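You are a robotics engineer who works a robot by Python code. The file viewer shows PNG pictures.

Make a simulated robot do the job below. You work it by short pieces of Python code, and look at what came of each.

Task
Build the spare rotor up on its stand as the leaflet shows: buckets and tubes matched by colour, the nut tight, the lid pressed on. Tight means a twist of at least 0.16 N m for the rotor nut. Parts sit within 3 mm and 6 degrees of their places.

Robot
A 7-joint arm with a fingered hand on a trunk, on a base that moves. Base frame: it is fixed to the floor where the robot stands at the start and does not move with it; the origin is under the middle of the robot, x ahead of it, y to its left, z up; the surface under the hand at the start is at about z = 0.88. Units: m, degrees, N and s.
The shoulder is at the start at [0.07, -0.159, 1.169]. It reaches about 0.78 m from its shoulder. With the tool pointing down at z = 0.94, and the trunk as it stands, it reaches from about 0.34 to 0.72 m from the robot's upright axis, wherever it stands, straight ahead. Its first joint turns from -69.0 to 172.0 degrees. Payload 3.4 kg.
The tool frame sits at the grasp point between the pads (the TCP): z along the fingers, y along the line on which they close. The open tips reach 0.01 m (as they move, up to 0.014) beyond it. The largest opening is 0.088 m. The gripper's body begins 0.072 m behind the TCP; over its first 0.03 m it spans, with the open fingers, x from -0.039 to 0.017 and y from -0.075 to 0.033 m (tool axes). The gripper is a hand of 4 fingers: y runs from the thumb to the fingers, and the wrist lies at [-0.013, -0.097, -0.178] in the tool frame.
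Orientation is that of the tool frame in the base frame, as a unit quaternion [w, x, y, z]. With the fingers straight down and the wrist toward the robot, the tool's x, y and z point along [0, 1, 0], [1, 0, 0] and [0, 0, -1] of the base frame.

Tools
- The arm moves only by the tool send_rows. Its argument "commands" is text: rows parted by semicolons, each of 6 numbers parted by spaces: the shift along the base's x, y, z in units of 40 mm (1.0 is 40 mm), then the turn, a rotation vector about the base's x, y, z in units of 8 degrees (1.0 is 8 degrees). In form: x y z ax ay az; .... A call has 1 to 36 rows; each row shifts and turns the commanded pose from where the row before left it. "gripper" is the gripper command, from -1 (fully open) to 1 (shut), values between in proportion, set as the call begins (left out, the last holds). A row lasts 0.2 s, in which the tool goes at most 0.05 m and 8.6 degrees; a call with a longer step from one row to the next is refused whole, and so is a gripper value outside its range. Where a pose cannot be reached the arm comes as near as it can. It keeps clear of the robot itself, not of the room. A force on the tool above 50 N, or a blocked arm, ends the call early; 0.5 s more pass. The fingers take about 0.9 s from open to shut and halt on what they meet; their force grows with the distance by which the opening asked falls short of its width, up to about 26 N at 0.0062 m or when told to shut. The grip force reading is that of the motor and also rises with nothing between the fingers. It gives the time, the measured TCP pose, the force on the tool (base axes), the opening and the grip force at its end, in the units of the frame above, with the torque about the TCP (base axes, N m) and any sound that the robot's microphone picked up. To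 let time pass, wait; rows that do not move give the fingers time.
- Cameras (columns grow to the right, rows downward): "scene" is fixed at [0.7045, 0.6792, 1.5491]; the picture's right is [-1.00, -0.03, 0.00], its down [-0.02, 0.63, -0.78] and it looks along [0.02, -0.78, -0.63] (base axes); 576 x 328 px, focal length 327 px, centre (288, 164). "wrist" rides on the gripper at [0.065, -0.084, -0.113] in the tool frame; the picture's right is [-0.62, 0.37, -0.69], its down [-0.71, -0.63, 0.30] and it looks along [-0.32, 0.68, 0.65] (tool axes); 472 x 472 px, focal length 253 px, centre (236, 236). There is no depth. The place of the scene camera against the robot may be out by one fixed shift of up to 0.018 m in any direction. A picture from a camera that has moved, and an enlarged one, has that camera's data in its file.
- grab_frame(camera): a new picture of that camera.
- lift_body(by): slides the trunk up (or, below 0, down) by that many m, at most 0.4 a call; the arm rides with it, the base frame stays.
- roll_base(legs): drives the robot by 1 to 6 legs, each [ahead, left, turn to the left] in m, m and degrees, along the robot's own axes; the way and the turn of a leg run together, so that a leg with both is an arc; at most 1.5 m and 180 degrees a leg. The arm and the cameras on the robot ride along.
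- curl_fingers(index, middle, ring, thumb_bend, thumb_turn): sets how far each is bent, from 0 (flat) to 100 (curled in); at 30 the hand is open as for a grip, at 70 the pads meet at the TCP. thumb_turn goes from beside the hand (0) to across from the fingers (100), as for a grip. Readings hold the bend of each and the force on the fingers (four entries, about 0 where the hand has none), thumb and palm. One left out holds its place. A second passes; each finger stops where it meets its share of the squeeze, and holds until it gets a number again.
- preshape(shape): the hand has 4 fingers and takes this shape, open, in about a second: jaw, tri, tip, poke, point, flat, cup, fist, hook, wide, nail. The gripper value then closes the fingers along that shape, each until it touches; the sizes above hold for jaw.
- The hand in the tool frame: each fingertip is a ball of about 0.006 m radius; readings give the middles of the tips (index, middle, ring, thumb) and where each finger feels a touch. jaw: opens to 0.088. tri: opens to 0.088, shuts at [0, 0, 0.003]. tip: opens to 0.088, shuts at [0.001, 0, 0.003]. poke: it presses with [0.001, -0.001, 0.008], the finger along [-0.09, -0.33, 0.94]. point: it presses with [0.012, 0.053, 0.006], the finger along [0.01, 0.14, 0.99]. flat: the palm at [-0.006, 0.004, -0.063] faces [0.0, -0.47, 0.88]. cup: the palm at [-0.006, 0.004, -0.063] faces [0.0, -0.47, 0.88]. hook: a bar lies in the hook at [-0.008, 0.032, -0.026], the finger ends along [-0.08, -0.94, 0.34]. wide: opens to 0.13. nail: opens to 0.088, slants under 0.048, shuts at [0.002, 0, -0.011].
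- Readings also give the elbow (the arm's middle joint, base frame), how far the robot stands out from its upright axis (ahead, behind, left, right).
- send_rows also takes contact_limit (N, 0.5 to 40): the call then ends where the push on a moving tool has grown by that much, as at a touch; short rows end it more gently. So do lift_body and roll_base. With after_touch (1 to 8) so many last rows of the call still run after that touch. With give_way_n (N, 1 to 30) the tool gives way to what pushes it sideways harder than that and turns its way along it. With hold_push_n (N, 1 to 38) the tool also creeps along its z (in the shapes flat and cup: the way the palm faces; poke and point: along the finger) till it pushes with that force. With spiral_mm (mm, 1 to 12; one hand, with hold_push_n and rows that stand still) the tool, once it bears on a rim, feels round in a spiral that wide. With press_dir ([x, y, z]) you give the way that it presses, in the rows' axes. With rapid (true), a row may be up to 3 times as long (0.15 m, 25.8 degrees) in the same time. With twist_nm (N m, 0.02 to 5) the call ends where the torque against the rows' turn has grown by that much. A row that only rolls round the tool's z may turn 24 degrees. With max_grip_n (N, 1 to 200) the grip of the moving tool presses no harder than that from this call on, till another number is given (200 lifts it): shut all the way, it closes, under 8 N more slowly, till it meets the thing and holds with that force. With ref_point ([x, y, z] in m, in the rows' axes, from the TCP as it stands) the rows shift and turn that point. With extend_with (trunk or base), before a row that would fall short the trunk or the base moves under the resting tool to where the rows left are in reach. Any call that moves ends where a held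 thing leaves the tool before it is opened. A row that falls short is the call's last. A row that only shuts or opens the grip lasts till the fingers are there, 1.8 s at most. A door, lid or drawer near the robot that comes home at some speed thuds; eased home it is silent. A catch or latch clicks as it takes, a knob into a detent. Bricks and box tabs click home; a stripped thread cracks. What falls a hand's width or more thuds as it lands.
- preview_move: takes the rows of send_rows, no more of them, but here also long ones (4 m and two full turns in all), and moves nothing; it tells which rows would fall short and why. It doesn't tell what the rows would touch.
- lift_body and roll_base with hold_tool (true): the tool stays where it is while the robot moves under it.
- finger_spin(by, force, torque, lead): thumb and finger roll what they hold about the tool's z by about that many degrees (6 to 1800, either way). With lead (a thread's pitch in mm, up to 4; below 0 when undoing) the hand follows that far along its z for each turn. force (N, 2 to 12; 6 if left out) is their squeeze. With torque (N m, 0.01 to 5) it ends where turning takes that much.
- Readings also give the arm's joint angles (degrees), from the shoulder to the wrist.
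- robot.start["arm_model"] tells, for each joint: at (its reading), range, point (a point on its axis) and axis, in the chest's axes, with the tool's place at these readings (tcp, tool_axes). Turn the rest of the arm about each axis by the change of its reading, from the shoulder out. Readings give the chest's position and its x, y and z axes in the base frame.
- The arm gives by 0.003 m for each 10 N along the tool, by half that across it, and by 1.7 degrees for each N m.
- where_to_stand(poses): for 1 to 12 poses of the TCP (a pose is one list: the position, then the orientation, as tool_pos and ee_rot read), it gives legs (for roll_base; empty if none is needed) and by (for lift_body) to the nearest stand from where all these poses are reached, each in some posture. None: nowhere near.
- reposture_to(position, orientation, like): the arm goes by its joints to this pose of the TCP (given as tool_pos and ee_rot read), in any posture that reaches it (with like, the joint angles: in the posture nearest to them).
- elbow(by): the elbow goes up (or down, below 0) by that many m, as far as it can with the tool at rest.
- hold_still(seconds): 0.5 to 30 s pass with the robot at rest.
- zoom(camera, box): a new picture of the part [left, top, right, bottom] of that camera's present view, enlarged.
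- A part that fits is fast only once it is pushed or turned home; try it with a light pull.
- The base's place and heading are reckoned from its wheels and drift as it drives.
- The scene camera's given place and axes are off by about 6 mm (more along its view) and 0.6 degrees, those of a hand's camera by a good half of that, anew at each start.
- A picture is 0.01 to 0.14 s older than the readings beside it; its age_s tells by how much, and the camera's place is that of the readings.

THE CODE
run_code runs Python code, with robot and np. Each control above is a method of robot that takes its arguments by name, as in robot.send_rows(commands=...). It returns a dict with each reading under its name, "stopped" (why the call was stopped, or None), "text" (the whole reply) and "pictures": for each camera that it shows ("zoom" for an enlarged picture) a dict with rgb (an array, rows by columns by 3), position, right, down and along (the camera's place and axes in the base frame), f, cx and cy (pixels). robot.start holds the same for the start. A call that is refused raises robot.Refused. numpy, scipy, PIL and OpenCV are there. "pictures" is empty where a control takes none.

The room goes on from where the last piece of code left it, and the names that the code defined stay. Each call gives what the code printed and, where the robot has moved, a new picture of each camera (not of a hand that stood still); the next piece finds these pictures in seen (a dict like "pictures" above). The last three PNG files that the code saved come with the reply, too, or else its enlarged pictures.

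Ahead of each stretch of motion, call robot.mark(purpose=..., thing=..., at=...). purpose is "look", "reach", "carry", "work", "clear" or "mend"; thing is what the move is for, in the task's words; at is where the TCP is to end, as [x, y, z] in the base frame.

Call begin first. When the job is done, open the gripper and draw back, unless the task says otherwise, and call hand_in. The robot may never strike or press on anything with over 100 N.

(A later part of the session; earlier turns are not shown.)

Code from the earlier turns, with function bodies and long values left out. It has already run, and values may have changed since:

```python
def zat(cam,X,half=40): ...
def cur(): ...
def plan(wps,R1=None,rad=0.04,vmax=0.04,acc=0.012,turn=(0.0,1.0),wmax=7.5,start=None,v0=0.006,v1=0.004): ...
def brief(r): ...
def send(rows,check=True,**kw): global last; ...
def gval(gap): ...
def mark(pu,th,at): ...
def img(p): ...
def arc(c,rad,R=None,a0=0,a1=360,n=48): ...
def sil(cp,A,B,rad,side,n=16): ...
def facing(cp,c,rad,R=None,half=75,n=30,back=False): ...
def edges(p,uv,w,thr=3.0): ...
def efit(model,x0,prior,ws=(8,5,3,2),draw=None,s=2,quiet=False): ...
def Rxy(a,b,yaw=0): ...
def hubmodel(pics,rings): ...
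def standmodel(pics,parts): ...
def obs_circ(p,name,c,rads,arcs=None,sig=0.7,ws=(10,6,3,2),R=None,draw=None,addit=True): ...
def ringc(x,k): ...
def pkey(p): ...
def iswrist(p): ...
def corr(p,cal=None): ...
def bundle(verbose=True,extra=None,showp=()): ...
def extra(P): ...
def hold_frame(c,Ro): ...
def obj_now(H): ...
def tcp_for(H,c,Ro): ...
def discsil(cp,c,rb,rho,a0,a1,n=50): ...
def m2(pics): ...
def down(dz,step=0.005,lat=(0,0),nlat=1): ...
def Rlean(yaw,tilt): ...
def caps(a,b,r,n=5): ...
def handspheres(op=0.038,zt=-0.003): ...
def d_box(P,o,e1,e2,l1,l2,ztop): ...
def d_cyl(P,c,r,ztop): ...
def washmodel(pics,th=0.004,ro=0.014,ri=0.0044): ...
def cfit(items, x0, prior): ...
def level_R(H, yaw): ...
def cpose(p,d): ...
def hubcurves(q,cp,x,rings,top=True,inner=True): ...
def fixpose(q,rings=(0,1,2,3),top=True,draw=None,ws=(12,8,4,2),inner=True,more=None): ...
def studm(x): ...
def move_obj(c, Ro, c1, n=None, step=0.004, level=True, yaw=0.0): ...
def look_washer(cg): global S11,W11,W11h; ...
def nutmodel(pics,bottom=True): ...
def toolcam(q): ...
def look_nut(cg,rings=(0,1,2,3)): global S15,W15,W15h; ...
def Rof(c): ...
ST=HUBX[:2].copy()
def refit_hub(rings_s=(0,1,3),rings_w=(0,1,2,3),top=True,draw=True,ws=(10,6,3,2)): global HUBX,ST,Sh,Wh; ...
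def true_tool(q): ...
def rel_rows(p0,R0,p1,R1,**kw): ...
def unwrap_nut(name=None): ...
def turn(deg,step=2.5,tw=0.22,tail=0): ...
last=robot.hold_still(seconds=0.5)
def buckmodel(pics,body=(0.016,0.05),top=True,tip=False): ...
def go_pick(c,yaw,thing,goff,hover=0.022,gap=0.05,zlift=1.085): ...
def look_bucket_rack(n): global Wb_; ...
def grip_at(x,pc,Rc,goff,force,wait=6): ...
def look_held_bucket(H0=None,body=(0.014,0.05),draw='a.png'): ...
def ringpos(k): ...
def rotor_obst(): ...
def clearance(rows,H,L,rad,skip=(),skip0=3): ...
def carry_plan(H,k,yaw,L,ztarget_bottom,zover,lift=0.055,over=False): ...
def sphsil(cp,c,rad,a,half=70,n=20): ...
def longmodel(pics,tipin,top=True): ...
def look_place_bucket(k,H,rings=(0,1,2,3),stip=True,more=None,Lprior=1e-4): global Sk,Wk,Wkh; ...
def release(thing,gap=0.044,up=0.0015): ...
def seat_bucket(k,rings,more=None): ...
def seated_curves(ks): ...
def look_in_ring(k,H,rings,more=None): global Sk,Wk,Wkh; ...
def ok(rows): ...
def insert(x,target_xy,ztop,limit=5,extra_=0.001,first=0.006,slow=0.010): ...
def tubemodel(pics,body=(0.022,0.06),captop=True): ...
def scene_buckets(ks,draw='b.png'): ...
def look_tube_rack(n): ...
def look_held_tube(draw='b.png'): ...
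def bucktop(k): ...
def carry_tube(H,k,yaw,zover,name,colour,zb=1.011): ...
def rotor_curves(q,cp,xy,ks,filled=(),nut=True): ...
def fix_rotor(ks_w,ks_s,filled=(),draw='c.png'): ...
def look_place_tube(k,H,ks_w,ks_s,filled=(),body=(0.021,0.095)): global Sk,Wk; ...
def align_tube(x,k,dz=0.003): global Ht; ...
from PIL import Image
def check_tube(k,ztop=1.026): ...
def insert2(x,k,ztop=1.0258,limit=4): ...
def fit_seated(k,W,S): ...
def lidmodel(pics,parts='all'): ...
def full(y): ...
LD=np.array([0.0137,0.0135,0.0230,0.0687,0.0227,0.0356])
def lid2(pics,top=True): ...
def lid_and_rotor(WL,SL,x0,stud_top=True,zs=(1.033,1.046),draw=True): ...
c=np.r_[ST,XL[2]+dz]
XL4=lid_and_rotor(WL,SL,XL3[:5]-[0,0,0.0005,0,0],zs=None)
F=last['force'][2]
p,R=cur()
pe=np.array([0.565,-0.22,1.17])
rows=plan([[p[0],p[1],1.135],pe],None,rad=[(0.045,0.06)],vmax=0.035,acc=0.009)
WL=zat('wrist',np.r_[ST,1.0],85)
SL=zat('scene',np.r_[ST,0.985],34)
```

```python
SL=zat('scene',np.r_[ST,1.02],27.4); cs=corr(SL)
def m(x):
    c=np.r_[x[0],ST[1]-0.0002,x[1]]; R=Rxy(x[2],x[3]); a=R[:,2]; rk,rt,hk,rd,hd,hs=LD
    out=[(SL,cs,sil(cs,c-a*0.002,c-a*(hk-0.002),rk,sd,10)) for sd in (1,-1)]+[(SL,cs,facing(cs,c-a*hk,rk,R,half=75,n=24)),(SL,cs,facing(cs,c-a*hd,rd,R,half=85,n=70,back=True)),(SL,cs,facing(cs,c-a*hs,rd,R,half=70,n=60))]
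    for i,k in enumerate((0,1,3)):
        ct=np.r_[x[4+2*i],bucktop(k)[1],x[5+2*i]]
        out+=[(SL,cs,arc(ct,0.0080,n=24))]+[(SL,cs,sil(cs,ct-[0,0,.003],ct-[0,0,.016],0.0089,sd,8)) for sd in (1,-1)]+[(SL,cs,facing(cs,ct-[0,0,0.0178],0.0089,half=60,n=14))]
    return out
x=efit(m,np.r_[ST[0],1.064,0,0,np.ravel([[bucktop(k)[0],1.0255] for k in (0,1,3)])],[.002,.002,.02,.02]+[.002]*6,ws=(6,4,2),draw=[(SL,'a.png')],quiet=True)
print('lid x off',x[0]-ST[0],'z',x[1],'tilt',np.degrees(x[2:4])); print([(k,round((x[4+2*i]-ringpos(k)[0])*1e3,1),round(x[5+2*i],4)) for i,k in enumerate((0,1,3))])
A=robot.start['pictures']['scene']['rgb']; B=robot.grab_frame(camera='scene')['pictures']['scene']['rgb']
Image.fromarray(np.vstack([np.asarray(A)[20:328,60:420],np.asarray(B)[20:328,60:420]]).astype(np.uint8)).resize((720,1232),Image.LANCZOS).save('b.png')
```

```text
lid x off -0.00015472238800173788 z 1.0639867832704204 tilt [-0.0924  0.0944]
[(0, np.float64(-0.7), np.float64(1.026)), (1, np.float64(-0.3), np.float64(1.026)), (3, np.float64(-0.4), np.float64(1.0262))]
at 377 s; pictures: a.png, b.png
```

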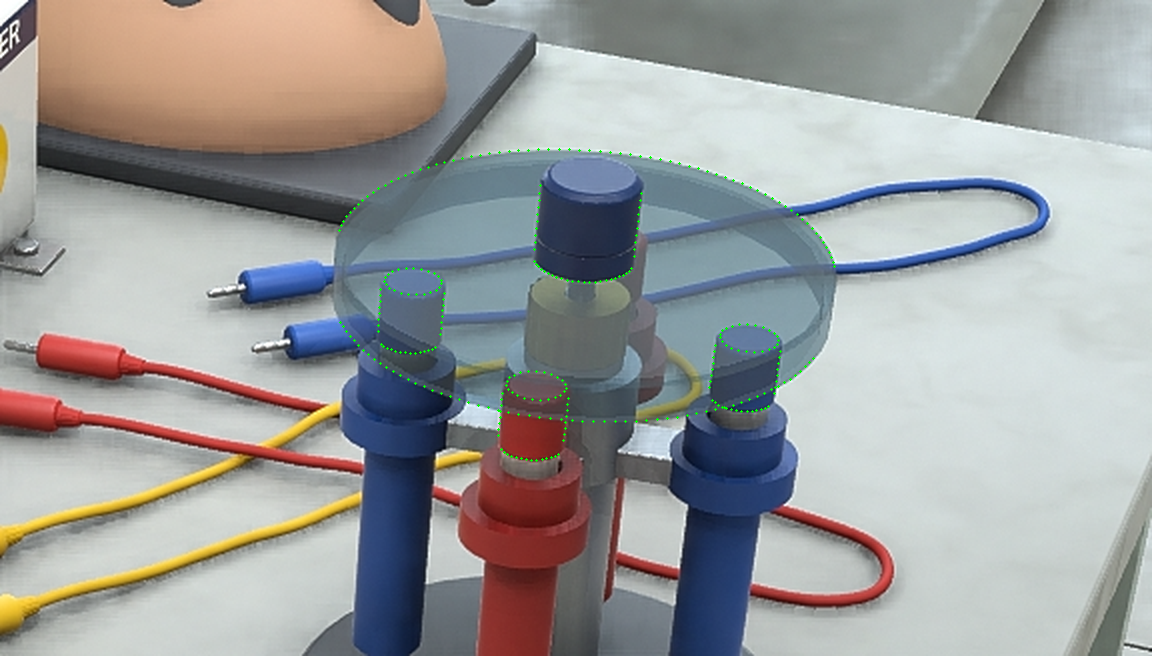

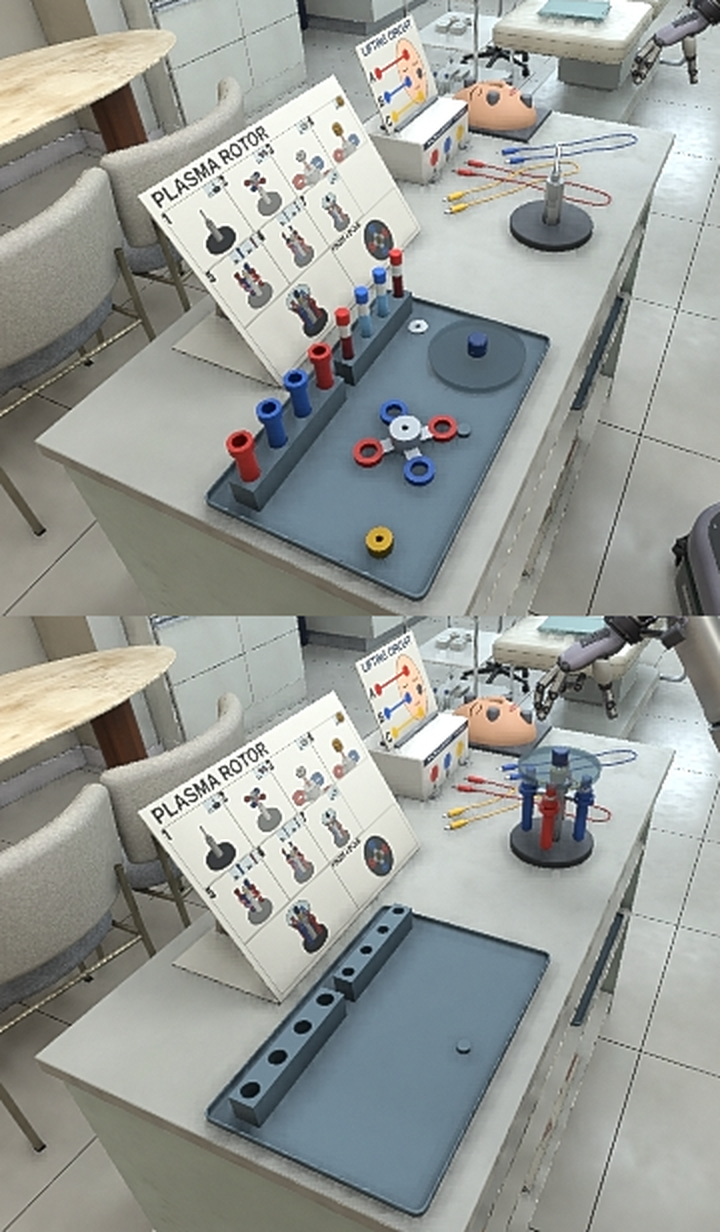

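Request:
hand_in()

```text
Handed in.
```

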